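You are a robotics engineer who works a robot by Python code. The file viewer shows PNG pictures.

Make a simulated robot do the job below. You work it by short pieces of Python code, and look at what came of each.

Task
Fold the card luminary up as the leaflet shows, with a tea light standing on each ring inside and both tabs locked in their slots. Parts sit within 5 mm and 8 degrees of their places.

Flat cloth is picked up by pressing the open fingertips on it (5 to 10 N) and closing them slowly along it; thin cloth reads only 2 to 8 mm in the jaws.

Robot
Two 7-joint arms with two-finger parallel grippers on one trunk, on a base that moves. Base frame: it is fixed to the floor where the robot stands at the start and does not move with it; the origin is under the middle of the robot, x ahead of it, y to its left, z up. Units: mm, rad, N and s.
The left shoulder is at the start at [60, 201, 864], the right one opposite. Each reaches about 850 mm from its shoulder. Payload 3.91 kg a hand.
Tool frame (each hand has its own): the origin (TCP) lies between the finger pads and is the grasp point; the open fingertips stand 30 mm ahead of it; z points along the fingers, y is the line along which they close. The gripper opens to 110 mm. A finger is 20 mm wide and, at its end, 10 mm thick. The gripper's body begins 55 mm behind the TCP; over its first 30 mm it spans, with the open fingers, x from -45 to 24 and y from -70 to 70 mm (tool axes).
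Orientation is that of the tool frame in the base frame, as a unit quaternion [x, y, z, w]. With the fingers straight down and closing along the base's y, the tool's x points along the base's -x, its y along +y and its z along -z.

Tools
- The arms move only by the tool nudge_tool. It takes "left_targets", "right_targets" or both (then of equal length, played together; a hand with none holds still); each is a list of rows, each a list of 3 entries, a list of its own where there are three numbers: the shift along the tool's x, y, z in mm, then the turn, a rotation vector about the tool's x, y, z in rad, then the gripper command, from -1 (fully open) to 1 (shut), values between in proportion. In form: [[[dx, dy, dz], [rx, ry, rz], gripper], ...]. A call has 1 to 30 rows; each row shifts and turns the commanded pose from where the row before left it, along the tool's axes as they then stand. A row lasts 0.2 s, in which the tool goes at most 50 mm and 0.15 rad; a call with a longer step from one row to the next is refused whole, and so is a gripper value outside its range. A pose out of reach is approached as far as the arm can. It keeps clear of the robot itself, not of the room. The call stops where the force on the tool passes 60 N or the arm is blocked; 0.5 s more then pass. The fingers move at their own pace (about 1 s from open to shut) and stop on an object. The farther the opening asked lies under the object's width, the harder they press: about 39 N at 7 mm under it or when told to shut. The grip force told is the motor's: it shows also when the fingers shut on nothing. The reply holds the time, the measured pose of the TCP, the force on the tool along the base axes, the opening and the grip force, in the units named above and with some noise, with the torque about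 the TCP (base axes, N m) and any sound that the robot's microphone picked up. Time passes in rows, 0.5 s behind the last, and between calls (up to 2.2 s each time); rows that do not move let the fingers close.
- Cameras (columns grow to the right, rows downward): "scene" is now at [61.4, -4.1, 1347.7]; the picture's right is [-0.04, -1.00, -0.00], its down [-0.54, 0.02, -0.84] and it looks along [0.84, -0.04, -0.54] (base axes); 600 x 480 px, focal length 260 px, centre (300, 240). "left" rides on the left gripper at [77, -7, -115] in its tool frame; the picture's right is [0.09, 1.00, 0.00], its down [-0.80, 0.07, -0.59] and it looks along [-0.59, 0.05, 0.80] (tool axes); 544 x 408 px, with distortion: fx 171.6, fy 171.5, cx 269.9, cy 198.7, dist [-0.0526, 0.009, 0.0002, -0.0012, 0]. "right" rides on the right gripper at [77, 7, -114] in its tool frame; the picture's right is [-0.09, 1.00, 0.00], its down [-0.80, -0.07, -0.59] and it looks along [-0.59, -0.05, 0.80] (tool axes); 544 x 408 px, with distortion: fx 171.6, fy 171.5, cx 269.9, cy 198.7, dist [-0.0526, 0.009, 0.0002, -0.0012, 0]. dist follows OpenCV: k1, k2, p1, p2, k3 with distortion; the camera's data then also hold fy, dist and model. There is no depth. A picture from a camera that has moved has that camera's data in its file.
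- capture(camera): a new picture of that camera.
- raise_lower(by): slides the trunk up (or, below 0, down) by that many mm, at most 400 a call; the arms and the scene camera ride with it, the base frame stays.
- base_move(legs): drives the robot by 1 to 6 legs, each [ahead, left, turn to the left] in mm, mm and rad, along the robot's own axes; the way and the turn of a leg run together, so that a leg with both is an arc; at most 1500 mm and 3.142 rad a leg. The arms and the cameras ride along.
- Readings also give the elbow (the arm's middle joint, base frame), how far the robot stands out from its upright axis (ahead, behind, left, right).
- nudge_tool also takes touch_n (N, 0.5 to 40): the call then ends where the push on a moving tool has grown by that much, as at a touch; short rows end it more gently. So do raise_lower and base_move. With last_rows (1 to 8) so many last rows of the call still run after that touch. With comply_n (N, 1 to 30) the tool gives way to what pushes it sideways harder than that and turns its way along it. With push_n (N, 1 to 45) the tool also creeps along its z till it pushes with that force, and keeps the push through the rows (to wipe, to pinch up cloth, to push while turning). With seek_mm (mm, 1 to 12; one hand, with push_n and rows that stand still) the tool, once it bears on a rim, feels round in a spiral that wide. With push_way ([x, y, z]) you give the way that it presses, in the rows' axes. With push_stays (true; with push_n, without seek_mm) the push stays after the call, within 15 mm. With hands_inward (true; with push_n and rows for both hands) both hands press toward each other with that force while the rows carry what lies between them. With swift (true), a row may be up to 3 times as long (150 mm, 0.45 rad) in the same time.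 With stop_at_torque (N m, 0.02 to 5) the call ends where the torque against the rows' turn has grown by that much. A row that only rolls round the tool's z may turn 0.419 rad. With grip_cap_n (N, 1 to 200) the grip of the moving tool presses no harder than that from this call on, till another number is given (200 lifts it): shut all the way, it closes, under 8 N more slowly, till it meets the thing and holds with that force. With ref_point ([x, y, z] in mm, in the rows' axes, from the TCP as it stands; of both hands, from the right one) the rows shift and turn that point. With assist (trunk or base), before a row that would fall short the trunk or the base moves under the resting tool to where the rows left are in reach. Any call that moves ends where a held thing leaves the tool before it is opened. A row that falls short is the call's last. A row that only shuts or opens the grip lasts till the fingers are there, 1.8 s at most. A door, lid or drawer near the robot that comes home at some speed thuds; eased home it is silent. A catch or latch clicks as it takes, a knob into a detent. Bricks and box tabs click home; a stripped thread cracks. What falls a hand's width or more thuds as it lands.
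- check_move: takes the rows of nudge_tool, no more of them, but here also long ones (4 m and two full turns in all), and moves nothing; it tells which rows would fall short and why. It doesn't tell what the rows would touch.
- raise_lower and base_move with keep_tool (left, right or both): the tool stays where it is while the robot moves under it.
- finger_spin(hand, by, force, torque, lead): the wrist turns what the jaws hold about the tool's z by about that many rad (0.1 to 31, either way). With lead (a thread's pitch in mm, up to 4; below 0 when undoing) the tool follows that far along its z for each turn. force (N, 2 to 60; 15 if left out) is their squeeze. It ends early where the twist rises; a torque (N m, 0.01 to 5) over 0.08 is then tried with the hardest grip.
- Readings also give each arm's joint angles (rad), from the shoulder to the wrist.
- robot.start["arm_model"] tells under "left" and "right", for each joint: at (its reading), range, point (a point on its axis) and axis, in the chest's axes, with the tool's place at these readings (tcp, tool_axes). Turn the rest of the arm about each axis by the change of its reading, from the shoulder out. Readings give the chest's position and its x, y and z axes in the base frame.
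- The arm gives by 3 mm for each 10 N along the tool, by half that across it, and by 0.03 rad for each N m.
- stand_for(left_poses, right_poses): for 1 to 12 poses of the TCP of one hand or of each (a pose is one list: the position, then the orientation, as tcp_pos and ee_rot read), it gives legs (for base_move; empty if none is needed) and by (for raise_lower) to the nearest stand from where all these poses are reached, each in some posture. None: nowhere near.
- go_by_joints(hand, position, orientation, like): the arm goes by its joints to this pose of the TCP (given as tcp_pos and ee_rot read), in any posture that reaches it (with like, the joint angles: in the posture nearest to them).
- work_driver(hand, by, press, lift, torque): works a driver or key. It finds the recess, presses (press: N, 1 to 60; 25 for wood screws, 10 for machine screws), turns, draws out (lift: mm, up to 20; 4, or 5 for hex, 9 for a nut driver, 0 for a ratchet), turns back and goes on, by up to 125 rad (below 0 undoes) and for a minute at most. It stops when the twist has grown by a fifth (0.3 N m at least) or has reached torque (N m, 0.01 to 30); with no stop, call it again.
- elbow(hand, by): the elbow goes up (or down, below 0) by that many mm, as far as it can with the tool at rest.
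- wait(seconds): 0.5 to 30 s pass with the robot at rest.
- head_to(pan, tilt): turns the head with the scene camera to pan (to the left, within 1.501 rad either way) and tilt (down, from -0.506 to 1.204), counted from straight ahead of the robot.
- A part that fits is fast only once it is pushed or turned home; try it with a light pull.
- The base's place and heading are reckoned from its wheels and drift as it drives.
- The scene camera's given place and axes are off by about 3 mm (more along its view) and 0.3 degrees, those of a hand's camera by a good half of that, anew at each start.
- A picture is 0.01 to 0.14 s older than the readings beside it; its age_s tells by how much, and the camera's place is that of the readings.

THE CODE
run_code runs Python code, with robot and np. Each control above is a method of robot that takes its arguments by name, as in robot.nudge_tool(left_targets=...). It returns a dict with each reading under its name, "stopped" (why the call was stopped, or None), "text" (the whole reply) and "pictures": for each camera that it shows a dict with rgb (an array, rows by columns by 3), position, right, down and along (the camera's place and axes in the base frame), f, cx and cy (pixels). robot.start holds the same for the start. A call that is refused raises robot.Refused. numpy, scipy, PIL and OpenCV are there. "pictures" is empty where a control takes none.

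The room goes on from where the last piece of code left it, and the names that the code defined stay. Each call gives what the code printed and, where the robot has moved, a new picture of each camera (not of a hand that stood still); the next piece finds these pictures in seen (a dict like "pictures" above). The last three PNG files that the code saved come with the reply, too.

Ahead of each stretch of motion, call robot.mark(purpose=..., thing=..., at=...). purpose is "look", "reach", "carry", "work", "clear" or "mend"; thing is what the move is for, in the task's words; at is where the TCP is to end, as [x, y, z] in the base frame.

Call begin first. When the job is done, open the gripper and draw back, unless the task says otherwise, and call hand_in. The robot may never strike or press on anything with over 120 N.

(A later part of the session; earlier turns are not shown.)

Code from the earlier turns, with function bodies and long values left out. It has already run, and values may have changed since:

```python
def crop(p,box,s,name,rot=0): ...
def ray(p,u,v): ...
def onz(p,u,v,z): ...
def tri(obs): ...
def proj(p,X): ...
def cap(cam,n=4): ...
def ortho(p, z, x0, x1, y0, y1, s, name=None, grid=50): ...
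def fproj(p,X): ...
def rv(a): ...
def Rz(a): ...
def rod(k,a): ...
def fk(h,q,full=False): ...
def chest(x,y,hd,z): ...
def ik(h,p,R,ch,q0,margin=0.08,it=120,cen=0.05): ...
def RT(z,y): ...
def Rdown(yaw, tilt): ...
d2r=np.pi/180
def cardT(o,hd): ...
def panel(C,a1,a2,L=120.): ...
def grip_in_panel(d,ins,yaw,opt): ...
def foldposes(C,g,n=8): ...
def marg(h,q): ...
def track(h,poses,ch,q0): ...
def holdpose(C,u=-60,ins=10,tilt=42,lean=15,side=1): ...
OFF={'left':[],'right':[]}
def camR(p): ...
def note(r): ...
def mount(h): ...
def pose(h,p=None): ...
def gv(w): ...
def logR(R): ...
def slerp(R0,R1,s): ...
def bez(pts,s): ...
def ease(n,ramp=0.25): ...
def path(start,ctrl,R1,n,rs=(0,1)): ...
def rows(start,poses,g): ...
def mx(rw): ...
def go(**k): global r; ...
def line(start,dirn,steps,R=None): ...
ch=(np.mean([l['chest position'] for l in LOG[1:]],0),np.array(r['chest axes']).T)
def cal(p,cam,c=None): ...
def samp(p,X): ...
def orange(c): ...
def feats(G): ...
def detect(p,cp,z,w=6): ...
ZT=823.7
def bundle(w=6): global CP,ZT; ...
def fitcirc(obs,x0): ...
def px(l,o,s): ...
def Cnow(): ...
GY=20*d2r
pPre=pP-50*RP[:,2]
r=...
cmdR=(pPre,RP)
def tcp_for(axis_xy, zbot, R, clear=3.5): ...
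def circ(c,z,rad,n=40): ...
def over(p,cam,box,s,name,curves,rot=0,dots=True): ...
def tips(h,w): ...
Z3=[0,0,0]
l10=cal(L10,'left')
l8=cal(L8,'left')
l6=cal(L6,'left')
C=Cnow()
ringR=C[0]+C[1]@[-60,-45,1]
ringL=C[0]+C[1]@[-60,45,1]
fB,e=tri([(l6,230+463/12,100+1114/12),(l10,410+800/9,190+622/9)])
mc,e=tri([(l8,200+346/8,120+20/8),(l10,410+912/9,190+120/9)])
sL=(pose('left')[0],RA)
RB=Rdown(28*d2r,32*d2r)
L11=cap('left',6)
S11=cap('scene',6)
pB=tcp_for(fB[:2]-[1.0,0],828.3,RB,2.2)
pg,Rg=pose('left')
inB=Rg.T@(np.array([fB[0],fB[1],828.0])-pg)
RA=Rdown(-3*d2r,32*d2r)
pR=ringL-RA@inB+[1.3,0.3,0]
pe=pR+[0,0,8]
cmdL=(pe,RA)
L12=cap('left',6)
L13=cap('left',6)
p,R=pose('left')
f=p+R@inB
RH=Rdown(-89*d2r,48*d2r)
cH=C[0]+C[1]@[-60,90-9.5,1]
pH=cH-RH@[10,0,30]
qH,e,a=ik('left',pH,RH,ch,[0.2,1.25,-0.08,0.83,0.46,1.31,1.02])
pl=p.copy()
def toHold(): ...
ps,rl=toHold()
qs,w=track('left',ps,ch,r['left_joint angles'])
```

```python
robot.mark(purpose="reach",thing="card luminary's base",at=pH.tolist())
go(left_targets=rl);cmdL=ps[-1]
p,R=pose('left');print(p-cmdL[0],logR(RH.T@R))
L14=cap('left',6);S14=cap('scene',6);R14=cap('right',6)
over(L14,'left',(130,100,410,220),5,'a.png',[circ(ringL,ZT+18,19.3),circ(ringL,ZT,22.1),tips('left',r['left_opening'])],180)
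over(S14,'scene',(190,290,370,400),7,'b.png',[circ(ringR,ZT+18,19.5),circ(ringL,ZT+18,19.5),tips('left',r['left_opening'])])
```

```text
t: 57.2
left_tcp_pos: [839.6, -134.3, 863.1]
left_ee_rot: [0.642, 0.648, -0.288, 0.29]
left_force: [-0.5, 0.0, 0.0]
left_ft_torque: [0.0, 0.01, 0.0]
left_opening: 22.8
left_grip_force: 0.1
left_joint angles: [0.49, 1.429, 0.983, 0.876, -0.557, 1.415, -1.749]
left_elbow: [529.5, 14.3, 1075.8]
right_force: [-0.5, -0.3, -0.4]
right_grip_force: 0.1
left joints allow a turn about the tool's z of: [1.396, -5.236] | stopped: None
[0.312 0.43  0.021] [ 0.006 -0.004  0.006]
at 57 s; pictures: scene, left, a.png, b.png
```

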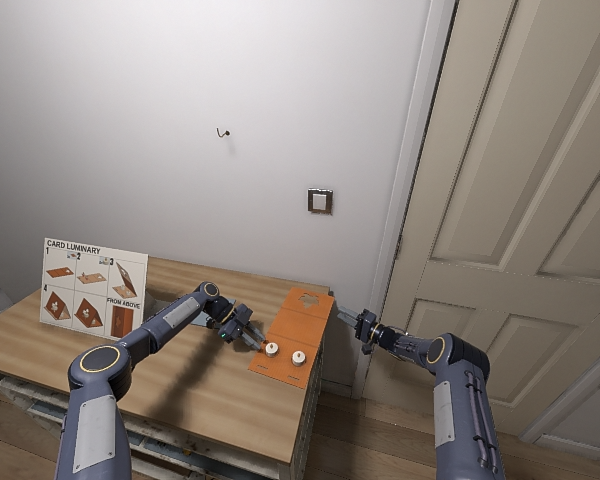

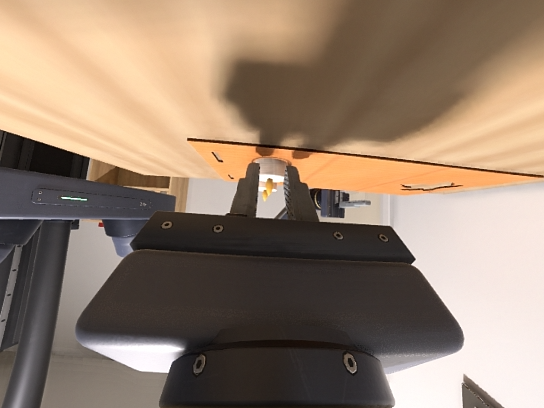

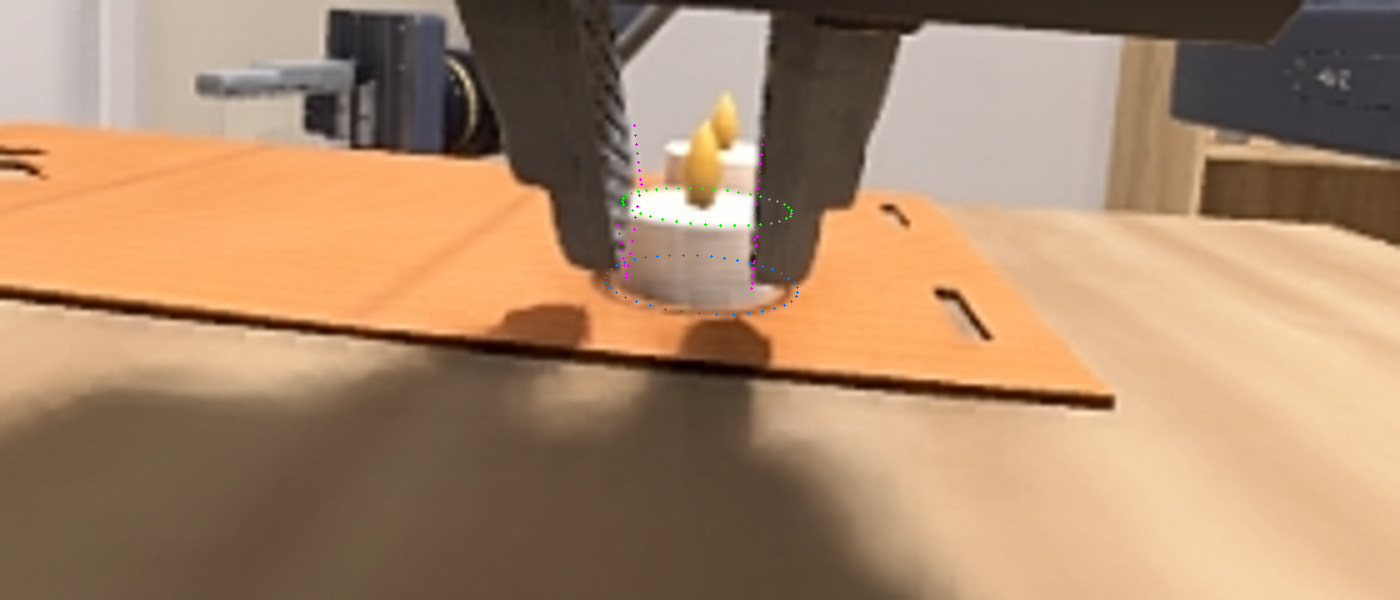

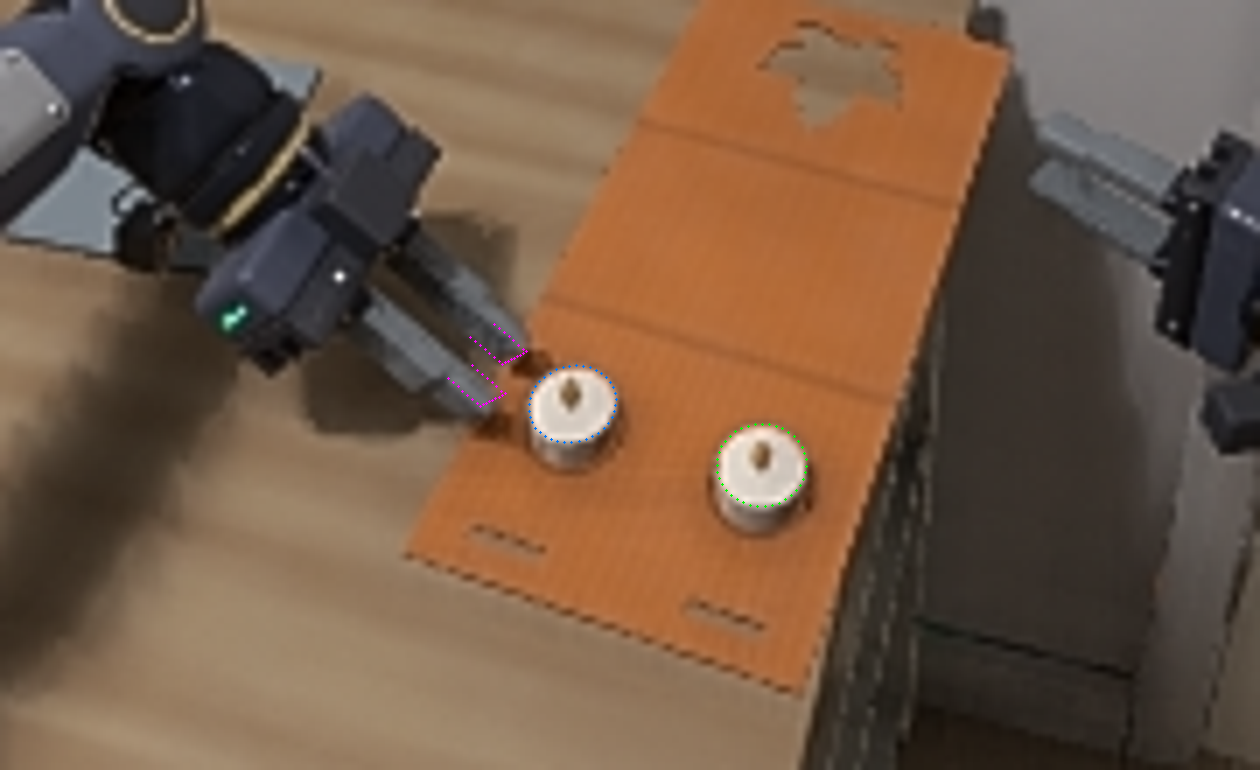

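```python
def seg(a,b,n=25): return np.linspace(a,b,n)
def cardcurves(C,a1,a2,n=25):
    o,R=C;out=[]
    def rect(o,R,u0,u1,v0=-90,v1=90,n=n): 
        c=[o+R@np.array(x,float) for x in([u0,v0,0],[u1,v0,0],[u1,v1,0],[u0,v1,0])];return np.vstack([seg(c[i],c[(i+1)%4],n) for i in range(4)])
    out.append(np.vstack([rect(o+[0,0,1],R,-138,0)]+[rect(o+[0,0,1],R,-123,-117,s*50-17,s*50+17,5) for s in(1,-1)]))
    out.append(rect(o,R@rv([0,-a1*d2r,0]),0,120))
    p,R2=panel(C,a1*d2r,a2*d2r);out.append(np.vstack([rect(p,R2,0,118)]+[rect(p,R2,118,121.5,s*50-15,s*50+15,4) for s in(1,-1)]))
    return out
C=Cnow()
over(R14,'right',(220,110,320,215),10,'a.png',cardcurves(C,0,0,10)+[tips('right',r['right_opening'])])
print(pose('right')[0],pPre,mount('right')[0],len(OFF['right']))
l14=cal(L14,'left');crop(L14,(180,130,230,185),20,'b.png',180)
```

```text
[1061.967 -387.78   822.297] [1061.748 -387.556  822.451] [  77.777    7.201 -113.536] 19
at 57 s; pictures: a.png, b.png
```

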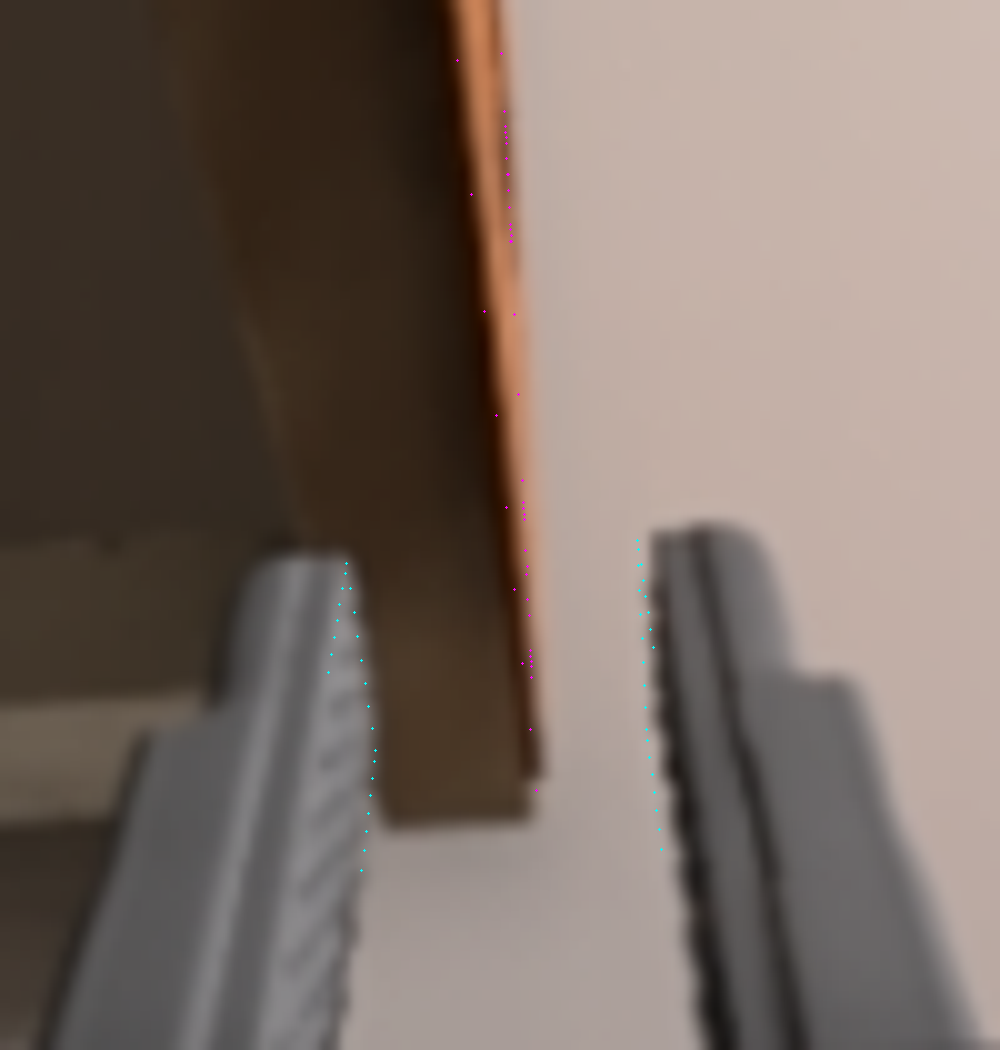

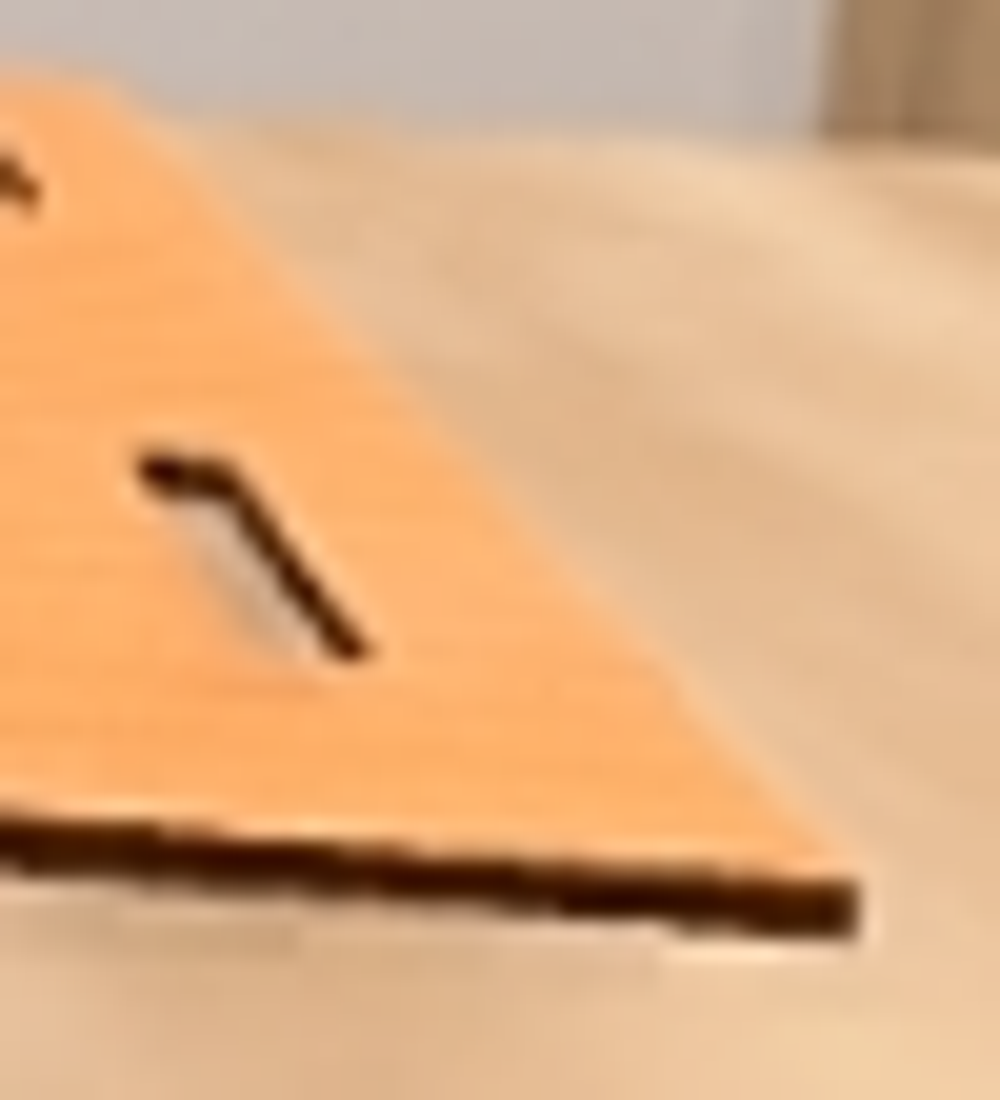

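```python
gp=grip_in_panel(70,15.5,GY,1)
pP,RP2=foldposes(C,gp)[0];pP=pP+[0,0,-0.3]
robot.mark(purpose="reach",thing="card luminary's star panel",at=pP.tolist())
pe=pH+[0,0,1.5]
go(left_targets=rows(cmdL,path(cmdL,[pe],RH,7),gv(20)),right_targets=rows(cmdR,path(cmdR,[pP],RP2,7),gv(26)))
cmdL=(pe,RH);cmdR=(pP,RP2)
robot.mark(purpose="work",thing="card luminary's base",at=pH.tolist())
go(left_targets=[[Z3,Z3,gv(20)]]*4,push_n=6,push_way=(RH.T@[0,0,-1]).tolist(),push_stays=True)
print(pose('left')[0]-pH,pose('right')[0]-pP)
assert np.linalg.norm(r['right_force'])<3
robot.mark(purpose="reach",thing="card luminary's star panel",at=pP.tolist())
go(right_targets=[[Z3,Z3,1]],grip_cap_n=20)
L15=cap('left',6);S15=cap('scene',6);R15=cap('right',6)
over(L15,'left',(130,100,410,220),5,'a.png',[circ(ringL,ZT+18,19.3),circ(ringL,ZT,22.1)],180)
over(S15,'scene',(220,270,380,400),7,'b.png',cardcurves(C,0,0)+[tips('right',0)])
over(R15,'right',(220,110,320,215),10,'c.png',cardcurves(C,0,0,10))
```

```text
t: 59.5
left_tcp_pos: [840.9, -140.9, 853.1]
left_ee_rot: [0.639, 0.651, -0.287, 0.292]
left_force: [-0.5, 0.1, -1.0]
left_ft_torque: [0.02, 0.0, 0.01]
left_opening: 19.5
left_grip_force: 0.0
left_joint angles: [0.492, 1.445, 0.976, 0.89, -0.56, 1.384, -1.744]
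left_elbow: [531.5, 12.7, 1070.1]
right_tcp_pos: [1080.7, -340.4, 822.3]
right_ee_rot: [0.125, 0.697, 0.694, 0.127]
right_force: [0.7, -0.2, 0.1]
right_ft_torque: [-0.02, -0.01, 0.01]
right_opening: 26.4
right_grip_force: 0.0
right_joint angles: [0.353, 1.58, 0.021, 0.691, -1.534, -1.086, 2.239]
right_elbow: [795.0, -609.9, 1041.3]
left joints allow a turn about the tool's z of: [1.396, -5.236]
right joints allow a turn about the tool's z of: [0.698, -5.236] | stopped: None
t: 60.5
left_tcp_pos: [840.5, -141.8, 850.5]
left_ee_rot: [0.639, 0.651, -0.287, 0.293]
left_force: [-0.7, 0.2, 6.7]
left_mean force: [0.02, 0.08, 3.34]
left_still pressing with: 6
left_ft_torque: [-0.1, -0.01, 0.01]
left_opening: 19.5
left_grip_force: 0.1
left_joint angles: [0.492, 1.452, 0.974, 0.885, -0.559, 1.382, -1.751]
left_elbow: [533.4, 12.9, 1065.7]
right_force: [-0.1, -0.2, -0.2]
right_grip_force: 0.0
left joints allow a turn about the tool's z of: [1.396, -5.236] | stopped: None
[ 0.013 -0.808 -0.855] [ 0.374 -0.986 -0.771]
t: 62.2
left_force: [0.6, 0.2, 6.3]
left_grip_force: 0.0
right_tcp_pos: [1079.0, -341.0, 822.4]
right_ee_rot: [0.125, 0.698, 0.694, 0.126]
right_force: [-0.2, 0.0, 0.2]
right_mean force: [-0.31, -0.05, 0.09]
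right_ft_torque: [0.02, -0.07, -0.01]
right_opening: 1.5
right_grip_force: 38.7
right_joint angles: [0.353, 1.578, 0.019, 0.693, -1.536, -1.086, 2.243]
right_elbow: [793.5, -610.8, 1039.4]
right joints allow a turn about the tool's z of: [0.698, -5.236] | stopped: None
at 62 s; pictures: scene, right, left, a.png, b.png, c.png
```

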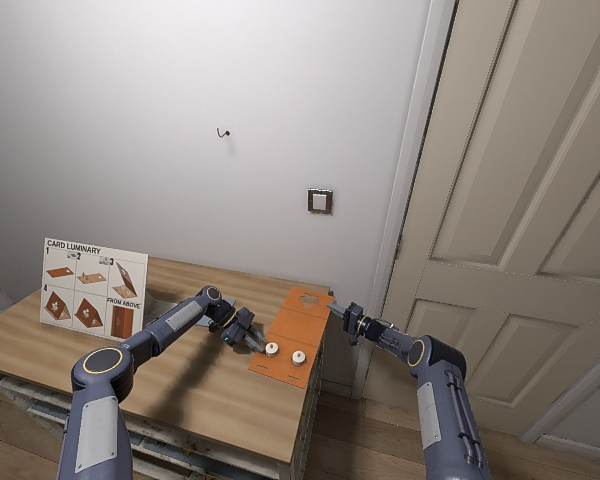

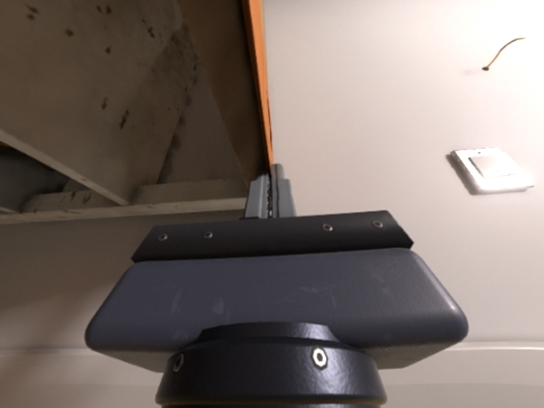

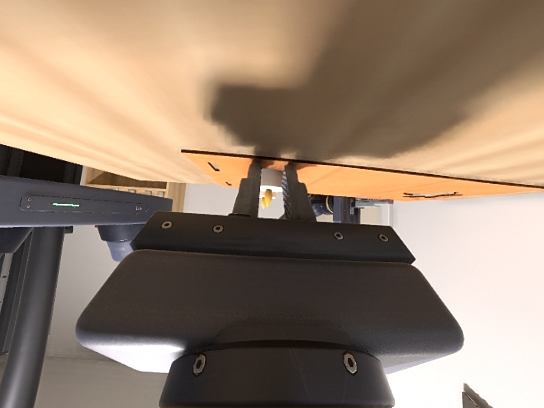

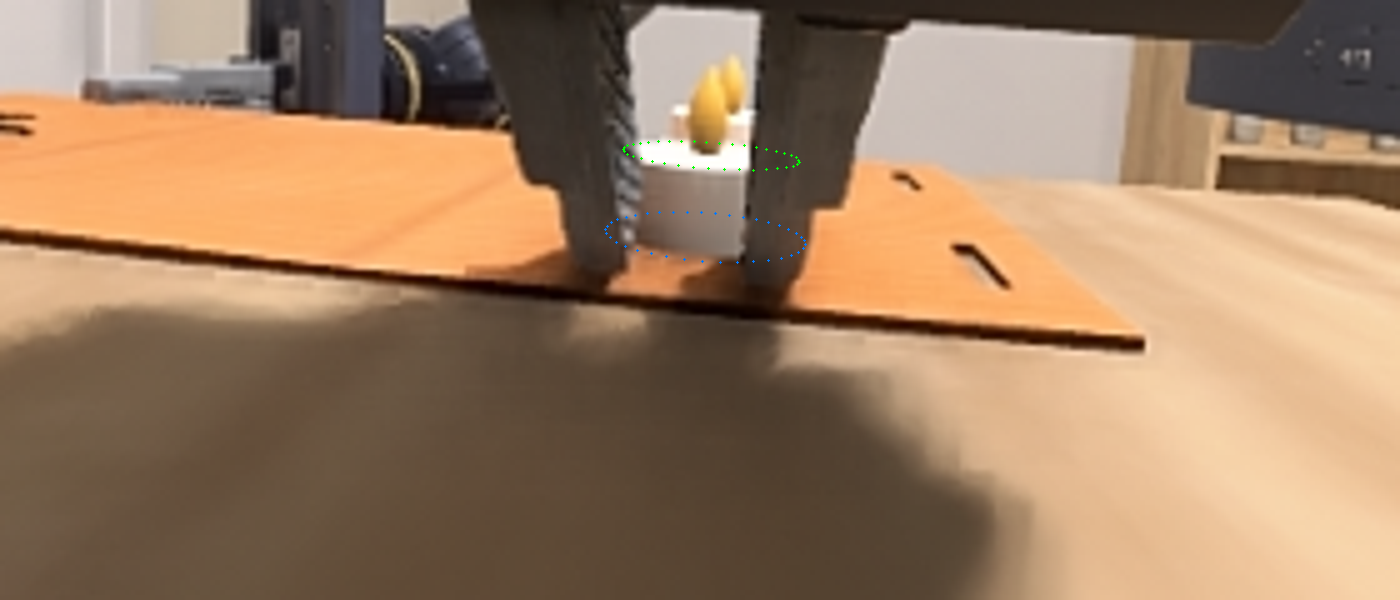

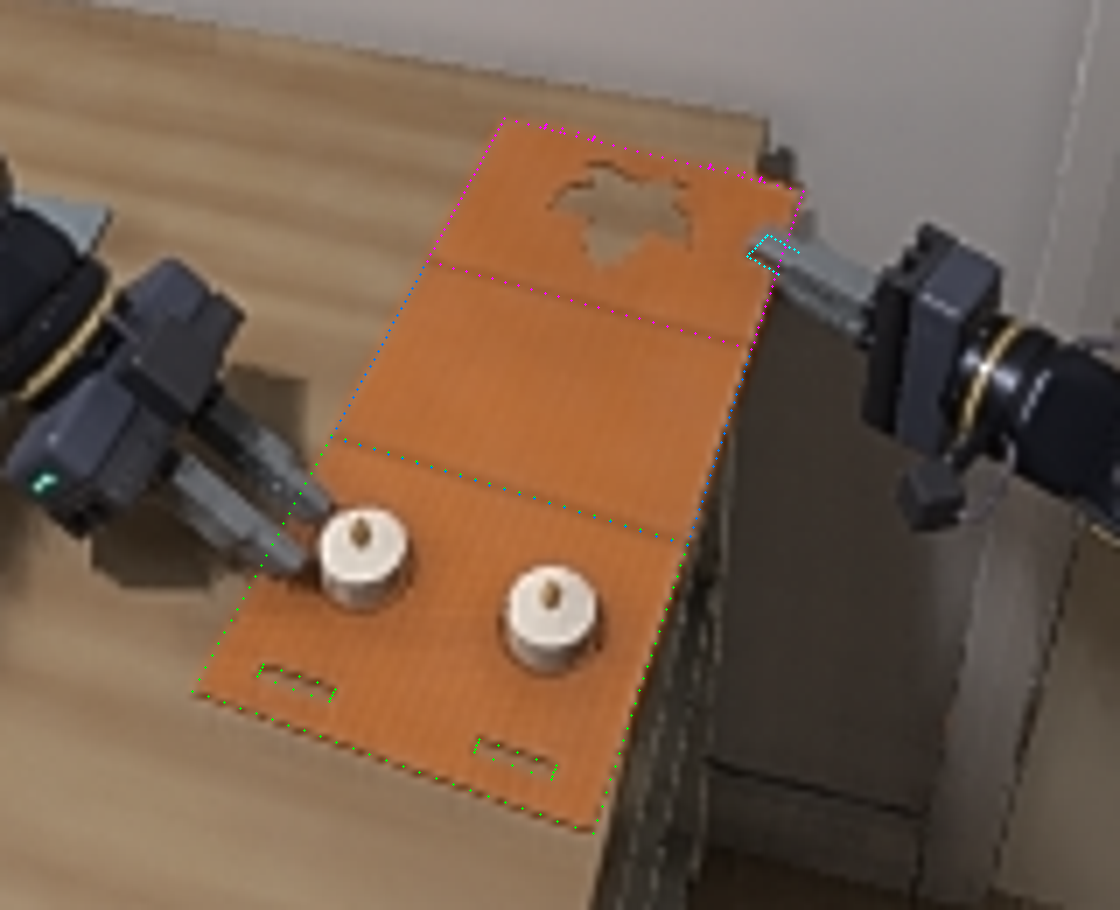

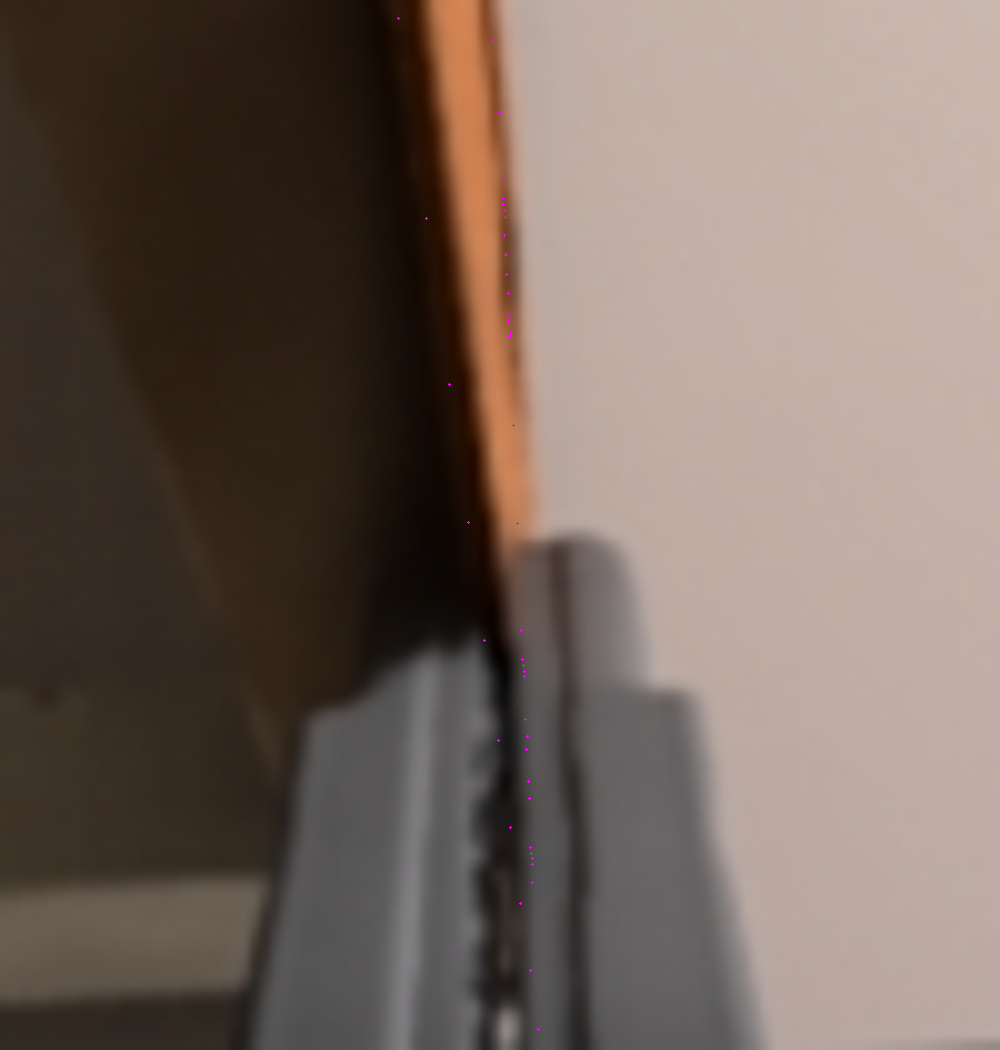

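```python
p0,R0=panel(C,0,0);gC=(R0.T@(cmdR[0]-p0),R0.T@cmdR[1])
pm,Rm=pose('right');gM=(R0.T@(pm-p0),R0.T@Rm);print(gC[0],gM[0])
def hand(a1,a2,C=C,g=gC,off=(0,0,0)):
    p,R=panel(C,a1*d2r,a2*d2r);return p+R@g[0]+off,R@g[1]
full=[hand(a,0) for a in np.linspace(8,120,15)]+[hand(120,a) for a in np.linspace(8,120,15)]
t=robot.check_move(right_targets=rows(cmdR,full,1))['text'];print(t)
assert 'every row' in t
robot.mark(purpose="work",thing="card luminary's back panel",at=hand(116,0)[0].tolist())
ps=[hand(35*s,0,off=(0,0,0.6*s)) for s in ease(11)]
go(right_targets=rows(cmdR,ps,1),grip_cap_n=200);cmdR=ps[-1]
def status(a1,a2):
    global Sx,Lx,Rx
    p,R=pose('right');print('err',p-cmdR[0],logR(R@cmdR[1].T),'left',pose('left')[0]-pH)
    Lx=cap('left',5);Sx=cap('scene',5);Rx=cap('right',5)
    over(Sx,'scene',(220,270,380,400),7,'a.png',cardcurves(C,a1,a2))
    over(Lx,'left',(130,120,410,230),5,'b.png',cardcurves(C,a1,a2),180)
status(35,0)
```

```text
[  59.739 -102.691   -0.3  ] [  59.445 -103.94     0.437]
every row is in reach
t: 64.9
left_force: [-0.7, -0.2, 6.6]
left_grip_force: 0.1
right_tcp_pos: [1045.1, -340.3, 925.8]
right_ee_rot: [-0.093, 0.628, 0.699, 0.33]
right_force: [0.1, 0.8, -1.9]
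right_ft_torque: [-0.38, -0.06, 0.05]
right_opening: 1.5
right_grip_force: 39.2
right_joint angles: [0.354, 1.353, 0.098, 1.009, -1.466, -1.225, 1.527]
right_elbow: [797.1, -638.2, 1110.7]
right joints allow a turn about the tool's z of: [1.396, -4.538] | stopped: None
err [-1.568  0.028  0.086] [-0.004 -0.005  0.003] left [ 0.15  -0.715 -0.445]
at 65 s; pictures: scene, right, a.png, b.png
```

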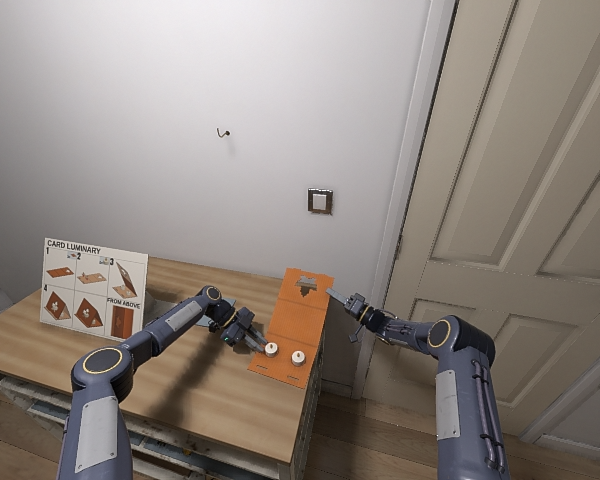

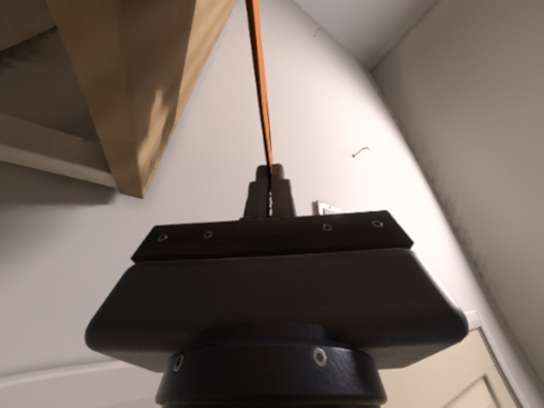

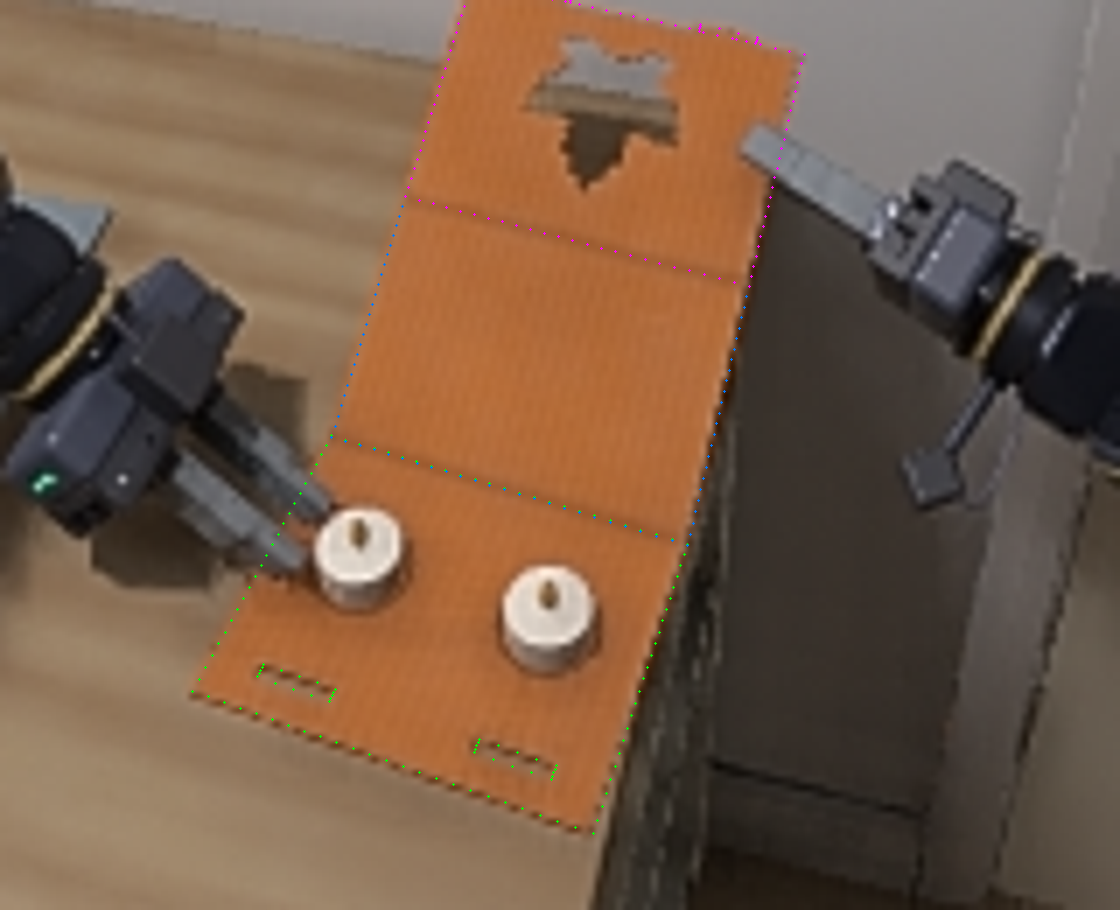

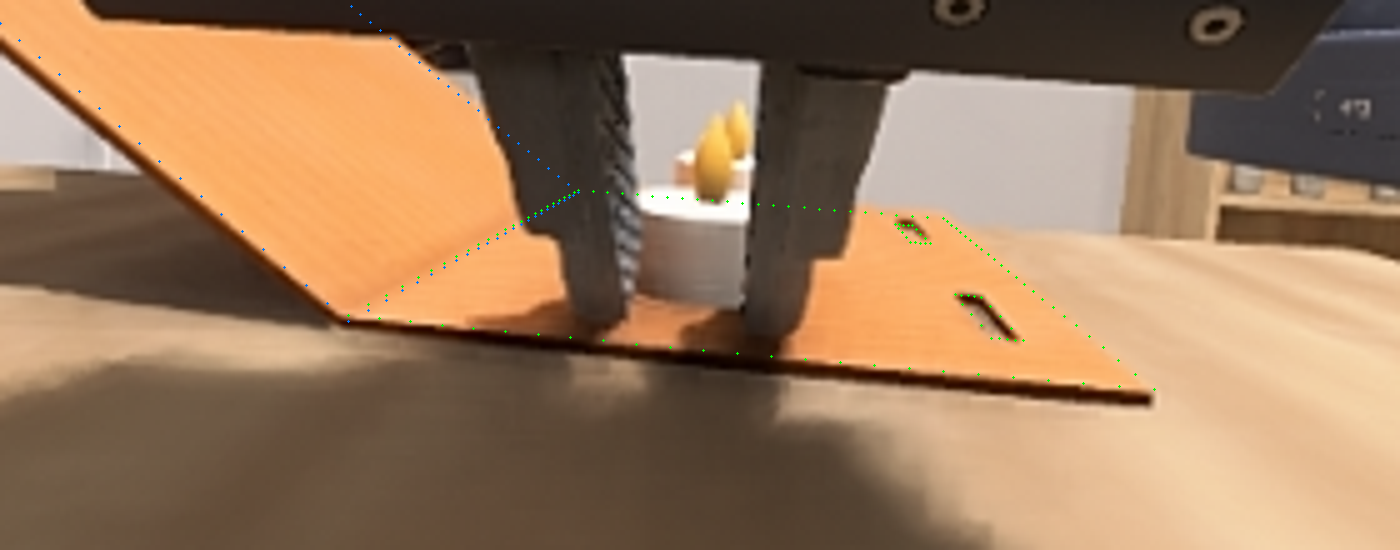

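```python
ps=[hand(35+84*s,0,off=(0,0,0.6-1.0*min(1,s*4))) for s in ease(21,0.2)]
rr=rows(cmdR,ps,1);print(mx(rr))
go(right_targets=rr);cmdR=ps[-1]
status(119,0)
```

```text
(np.float64(14.6), np.float64(0.081))
t: 69.5
left_force: [0.3, 0.7, 4.9]
left_grip_force: 0.2
right_tcp_pos: [811.8, -339.1, 979.3]
right_ee_rot: [-0.536, 0.248, 0.456, 0.666]
right_force: [0.6, -2.2, 2.4]
right_ft_torque: [-0.3, -0.07, -0.27]
right_opening: 1.5
right_grip_force: 39.3
right_joint angles: [0.356, 1.093, 0.12, 1.707, -1.726, -1.475, -0.25]
right_elbow: [778.1, -660.3, 1192.3]
right joints allow a turn about the tool's z of: [3.142, -2.793] | stopped: None
err [-1.883 -0.337  1.238] [ 0.003 -0.003 -0.002] left [ 0.21  -1.992 -0.351]
at 69 s; pictures: scene, right, a.png, b.png
```

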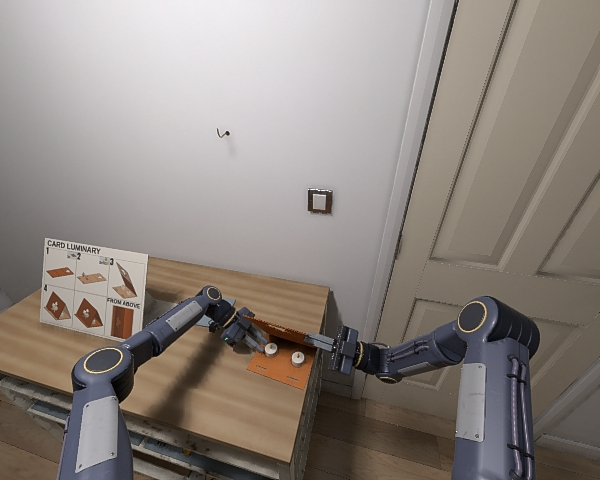

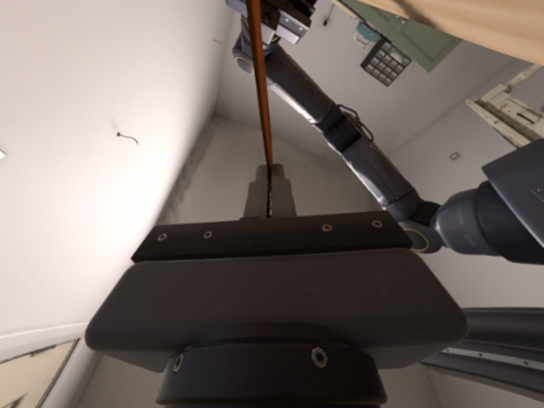

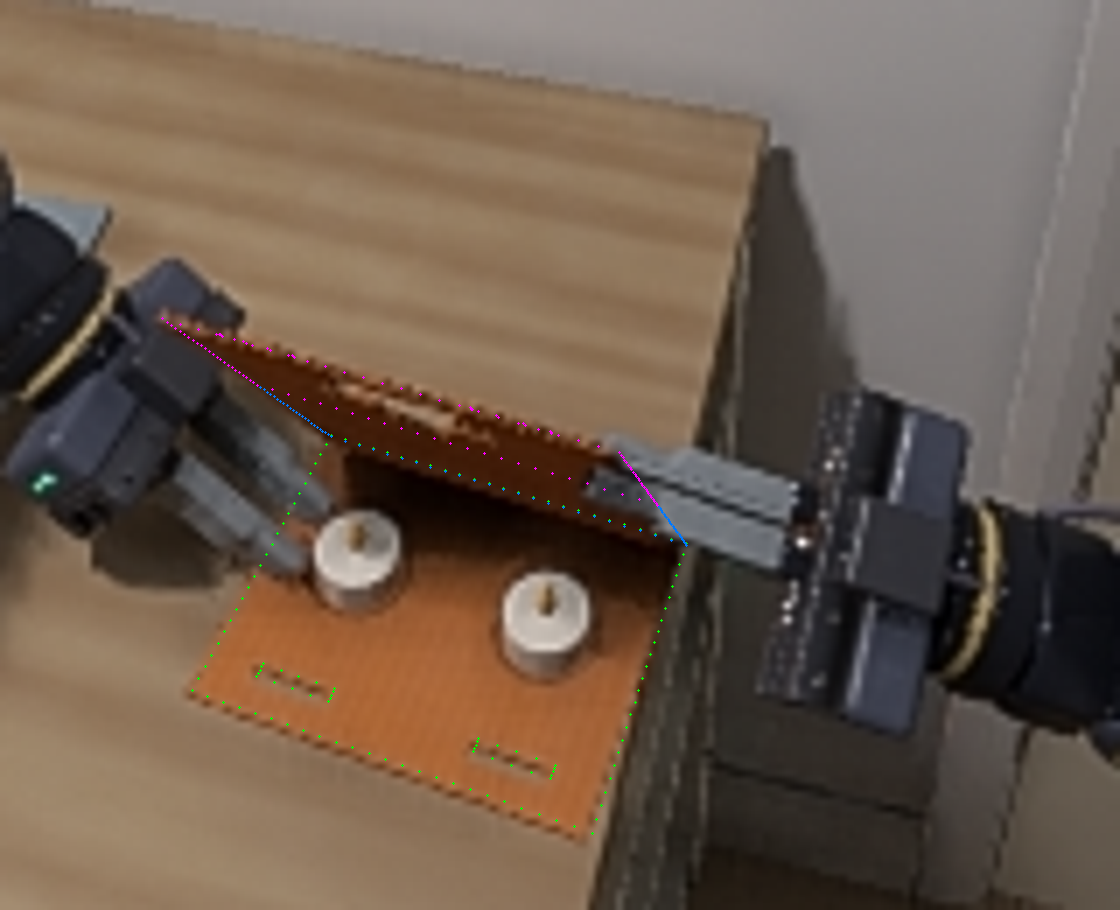

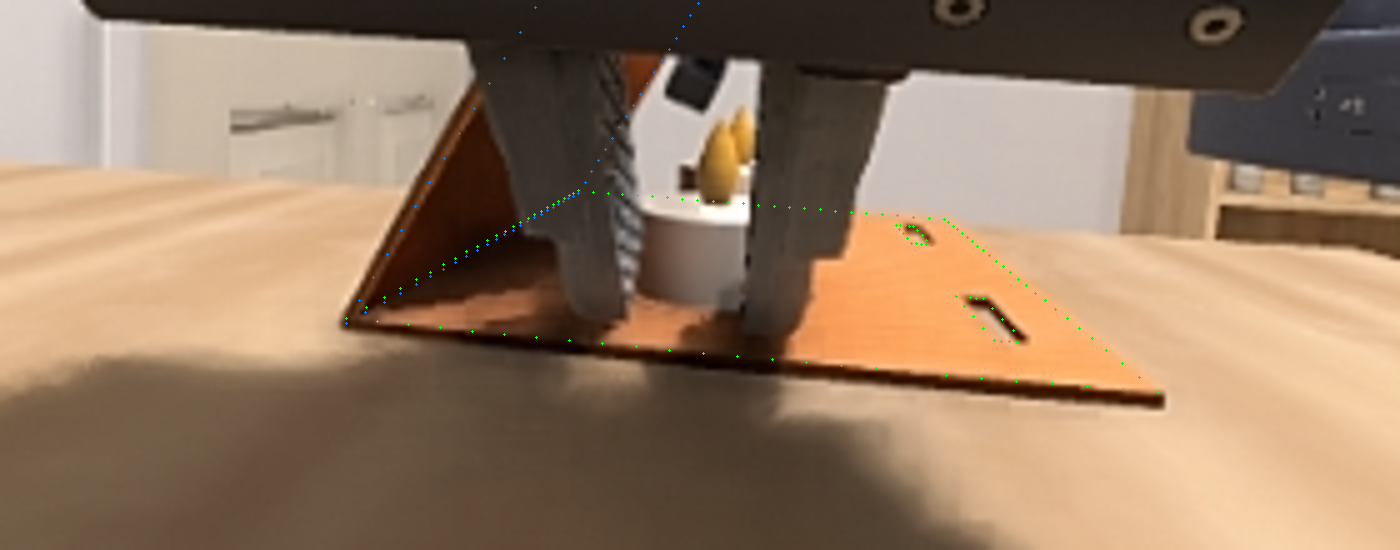

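```python
LT=121.5
def angles(u,z):
    d=np.hypot(u,z);ph=np.arctan2(z,u)%(2*np.pi)
    a1=ph-np.arccos((120**2+d*d-LT**2)/(2*120*d));a2=np.pi-np.arccos((120**2+LT**2-d*d)/(2*120*LT));return a1/d2r,a2/d2r
A1,A2=angles(-123,9);print(A1,A2,angles(-120.75,-1.3))
off=np.array([0,0,-0.3])
ps=[hand(119+(A1-119)*np.clip((s-0.5)/0.4,0,1),A2*s,off=off) for s in ease(26,0.2)]
rr=rows(cmdR,ps,1);print(mx(rr))
robot.mark(purpose="work",thing="card luminary's star panel",at=hand(120,120)[0].tolist())
go(right_targets=rr);cmdR=ps[-1]
status(A1,A2)
crop(Lx,(165,140,255,215),14,'c.png',180)
```

```text
115.92308168295749 118.58566789777684 (np.float64(120.00045927174534), np.float64(119.99999432789218))
(np.float64(5.5), np.float64(0.093))
t: 74.9
left_force: [-0.4, 0.0, 6.1]
left_grip_force: 0.1
right_tcp_pos: [811.8, -338.0, 881.7]
right_ee_rot: [0.676, 0.428, 0.211, -0.561]
right_force: [-0.2, 1.2, -1.0]
right_ft_torque: [-0.16, 0.21, 0.0]
right_opening: 1.5
right_grip_force: 38.9
right_joint angles: [0.333, 1.037, 0.112, 1.712, -1.976, -0.946, -2.061]
right_elbow: [768.4, -662.5, 1212.2]
right joints allow a turn about the tool's z of: [5.061, -1.396] | stopped: None
err [ 0.064 -0.063 -0.504] [-0.002 -0.002  0.004] left [ 0.204 -1.595 -0.331]
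at 75 s; pictures: scene, right, a.png, b.png, c.png
```

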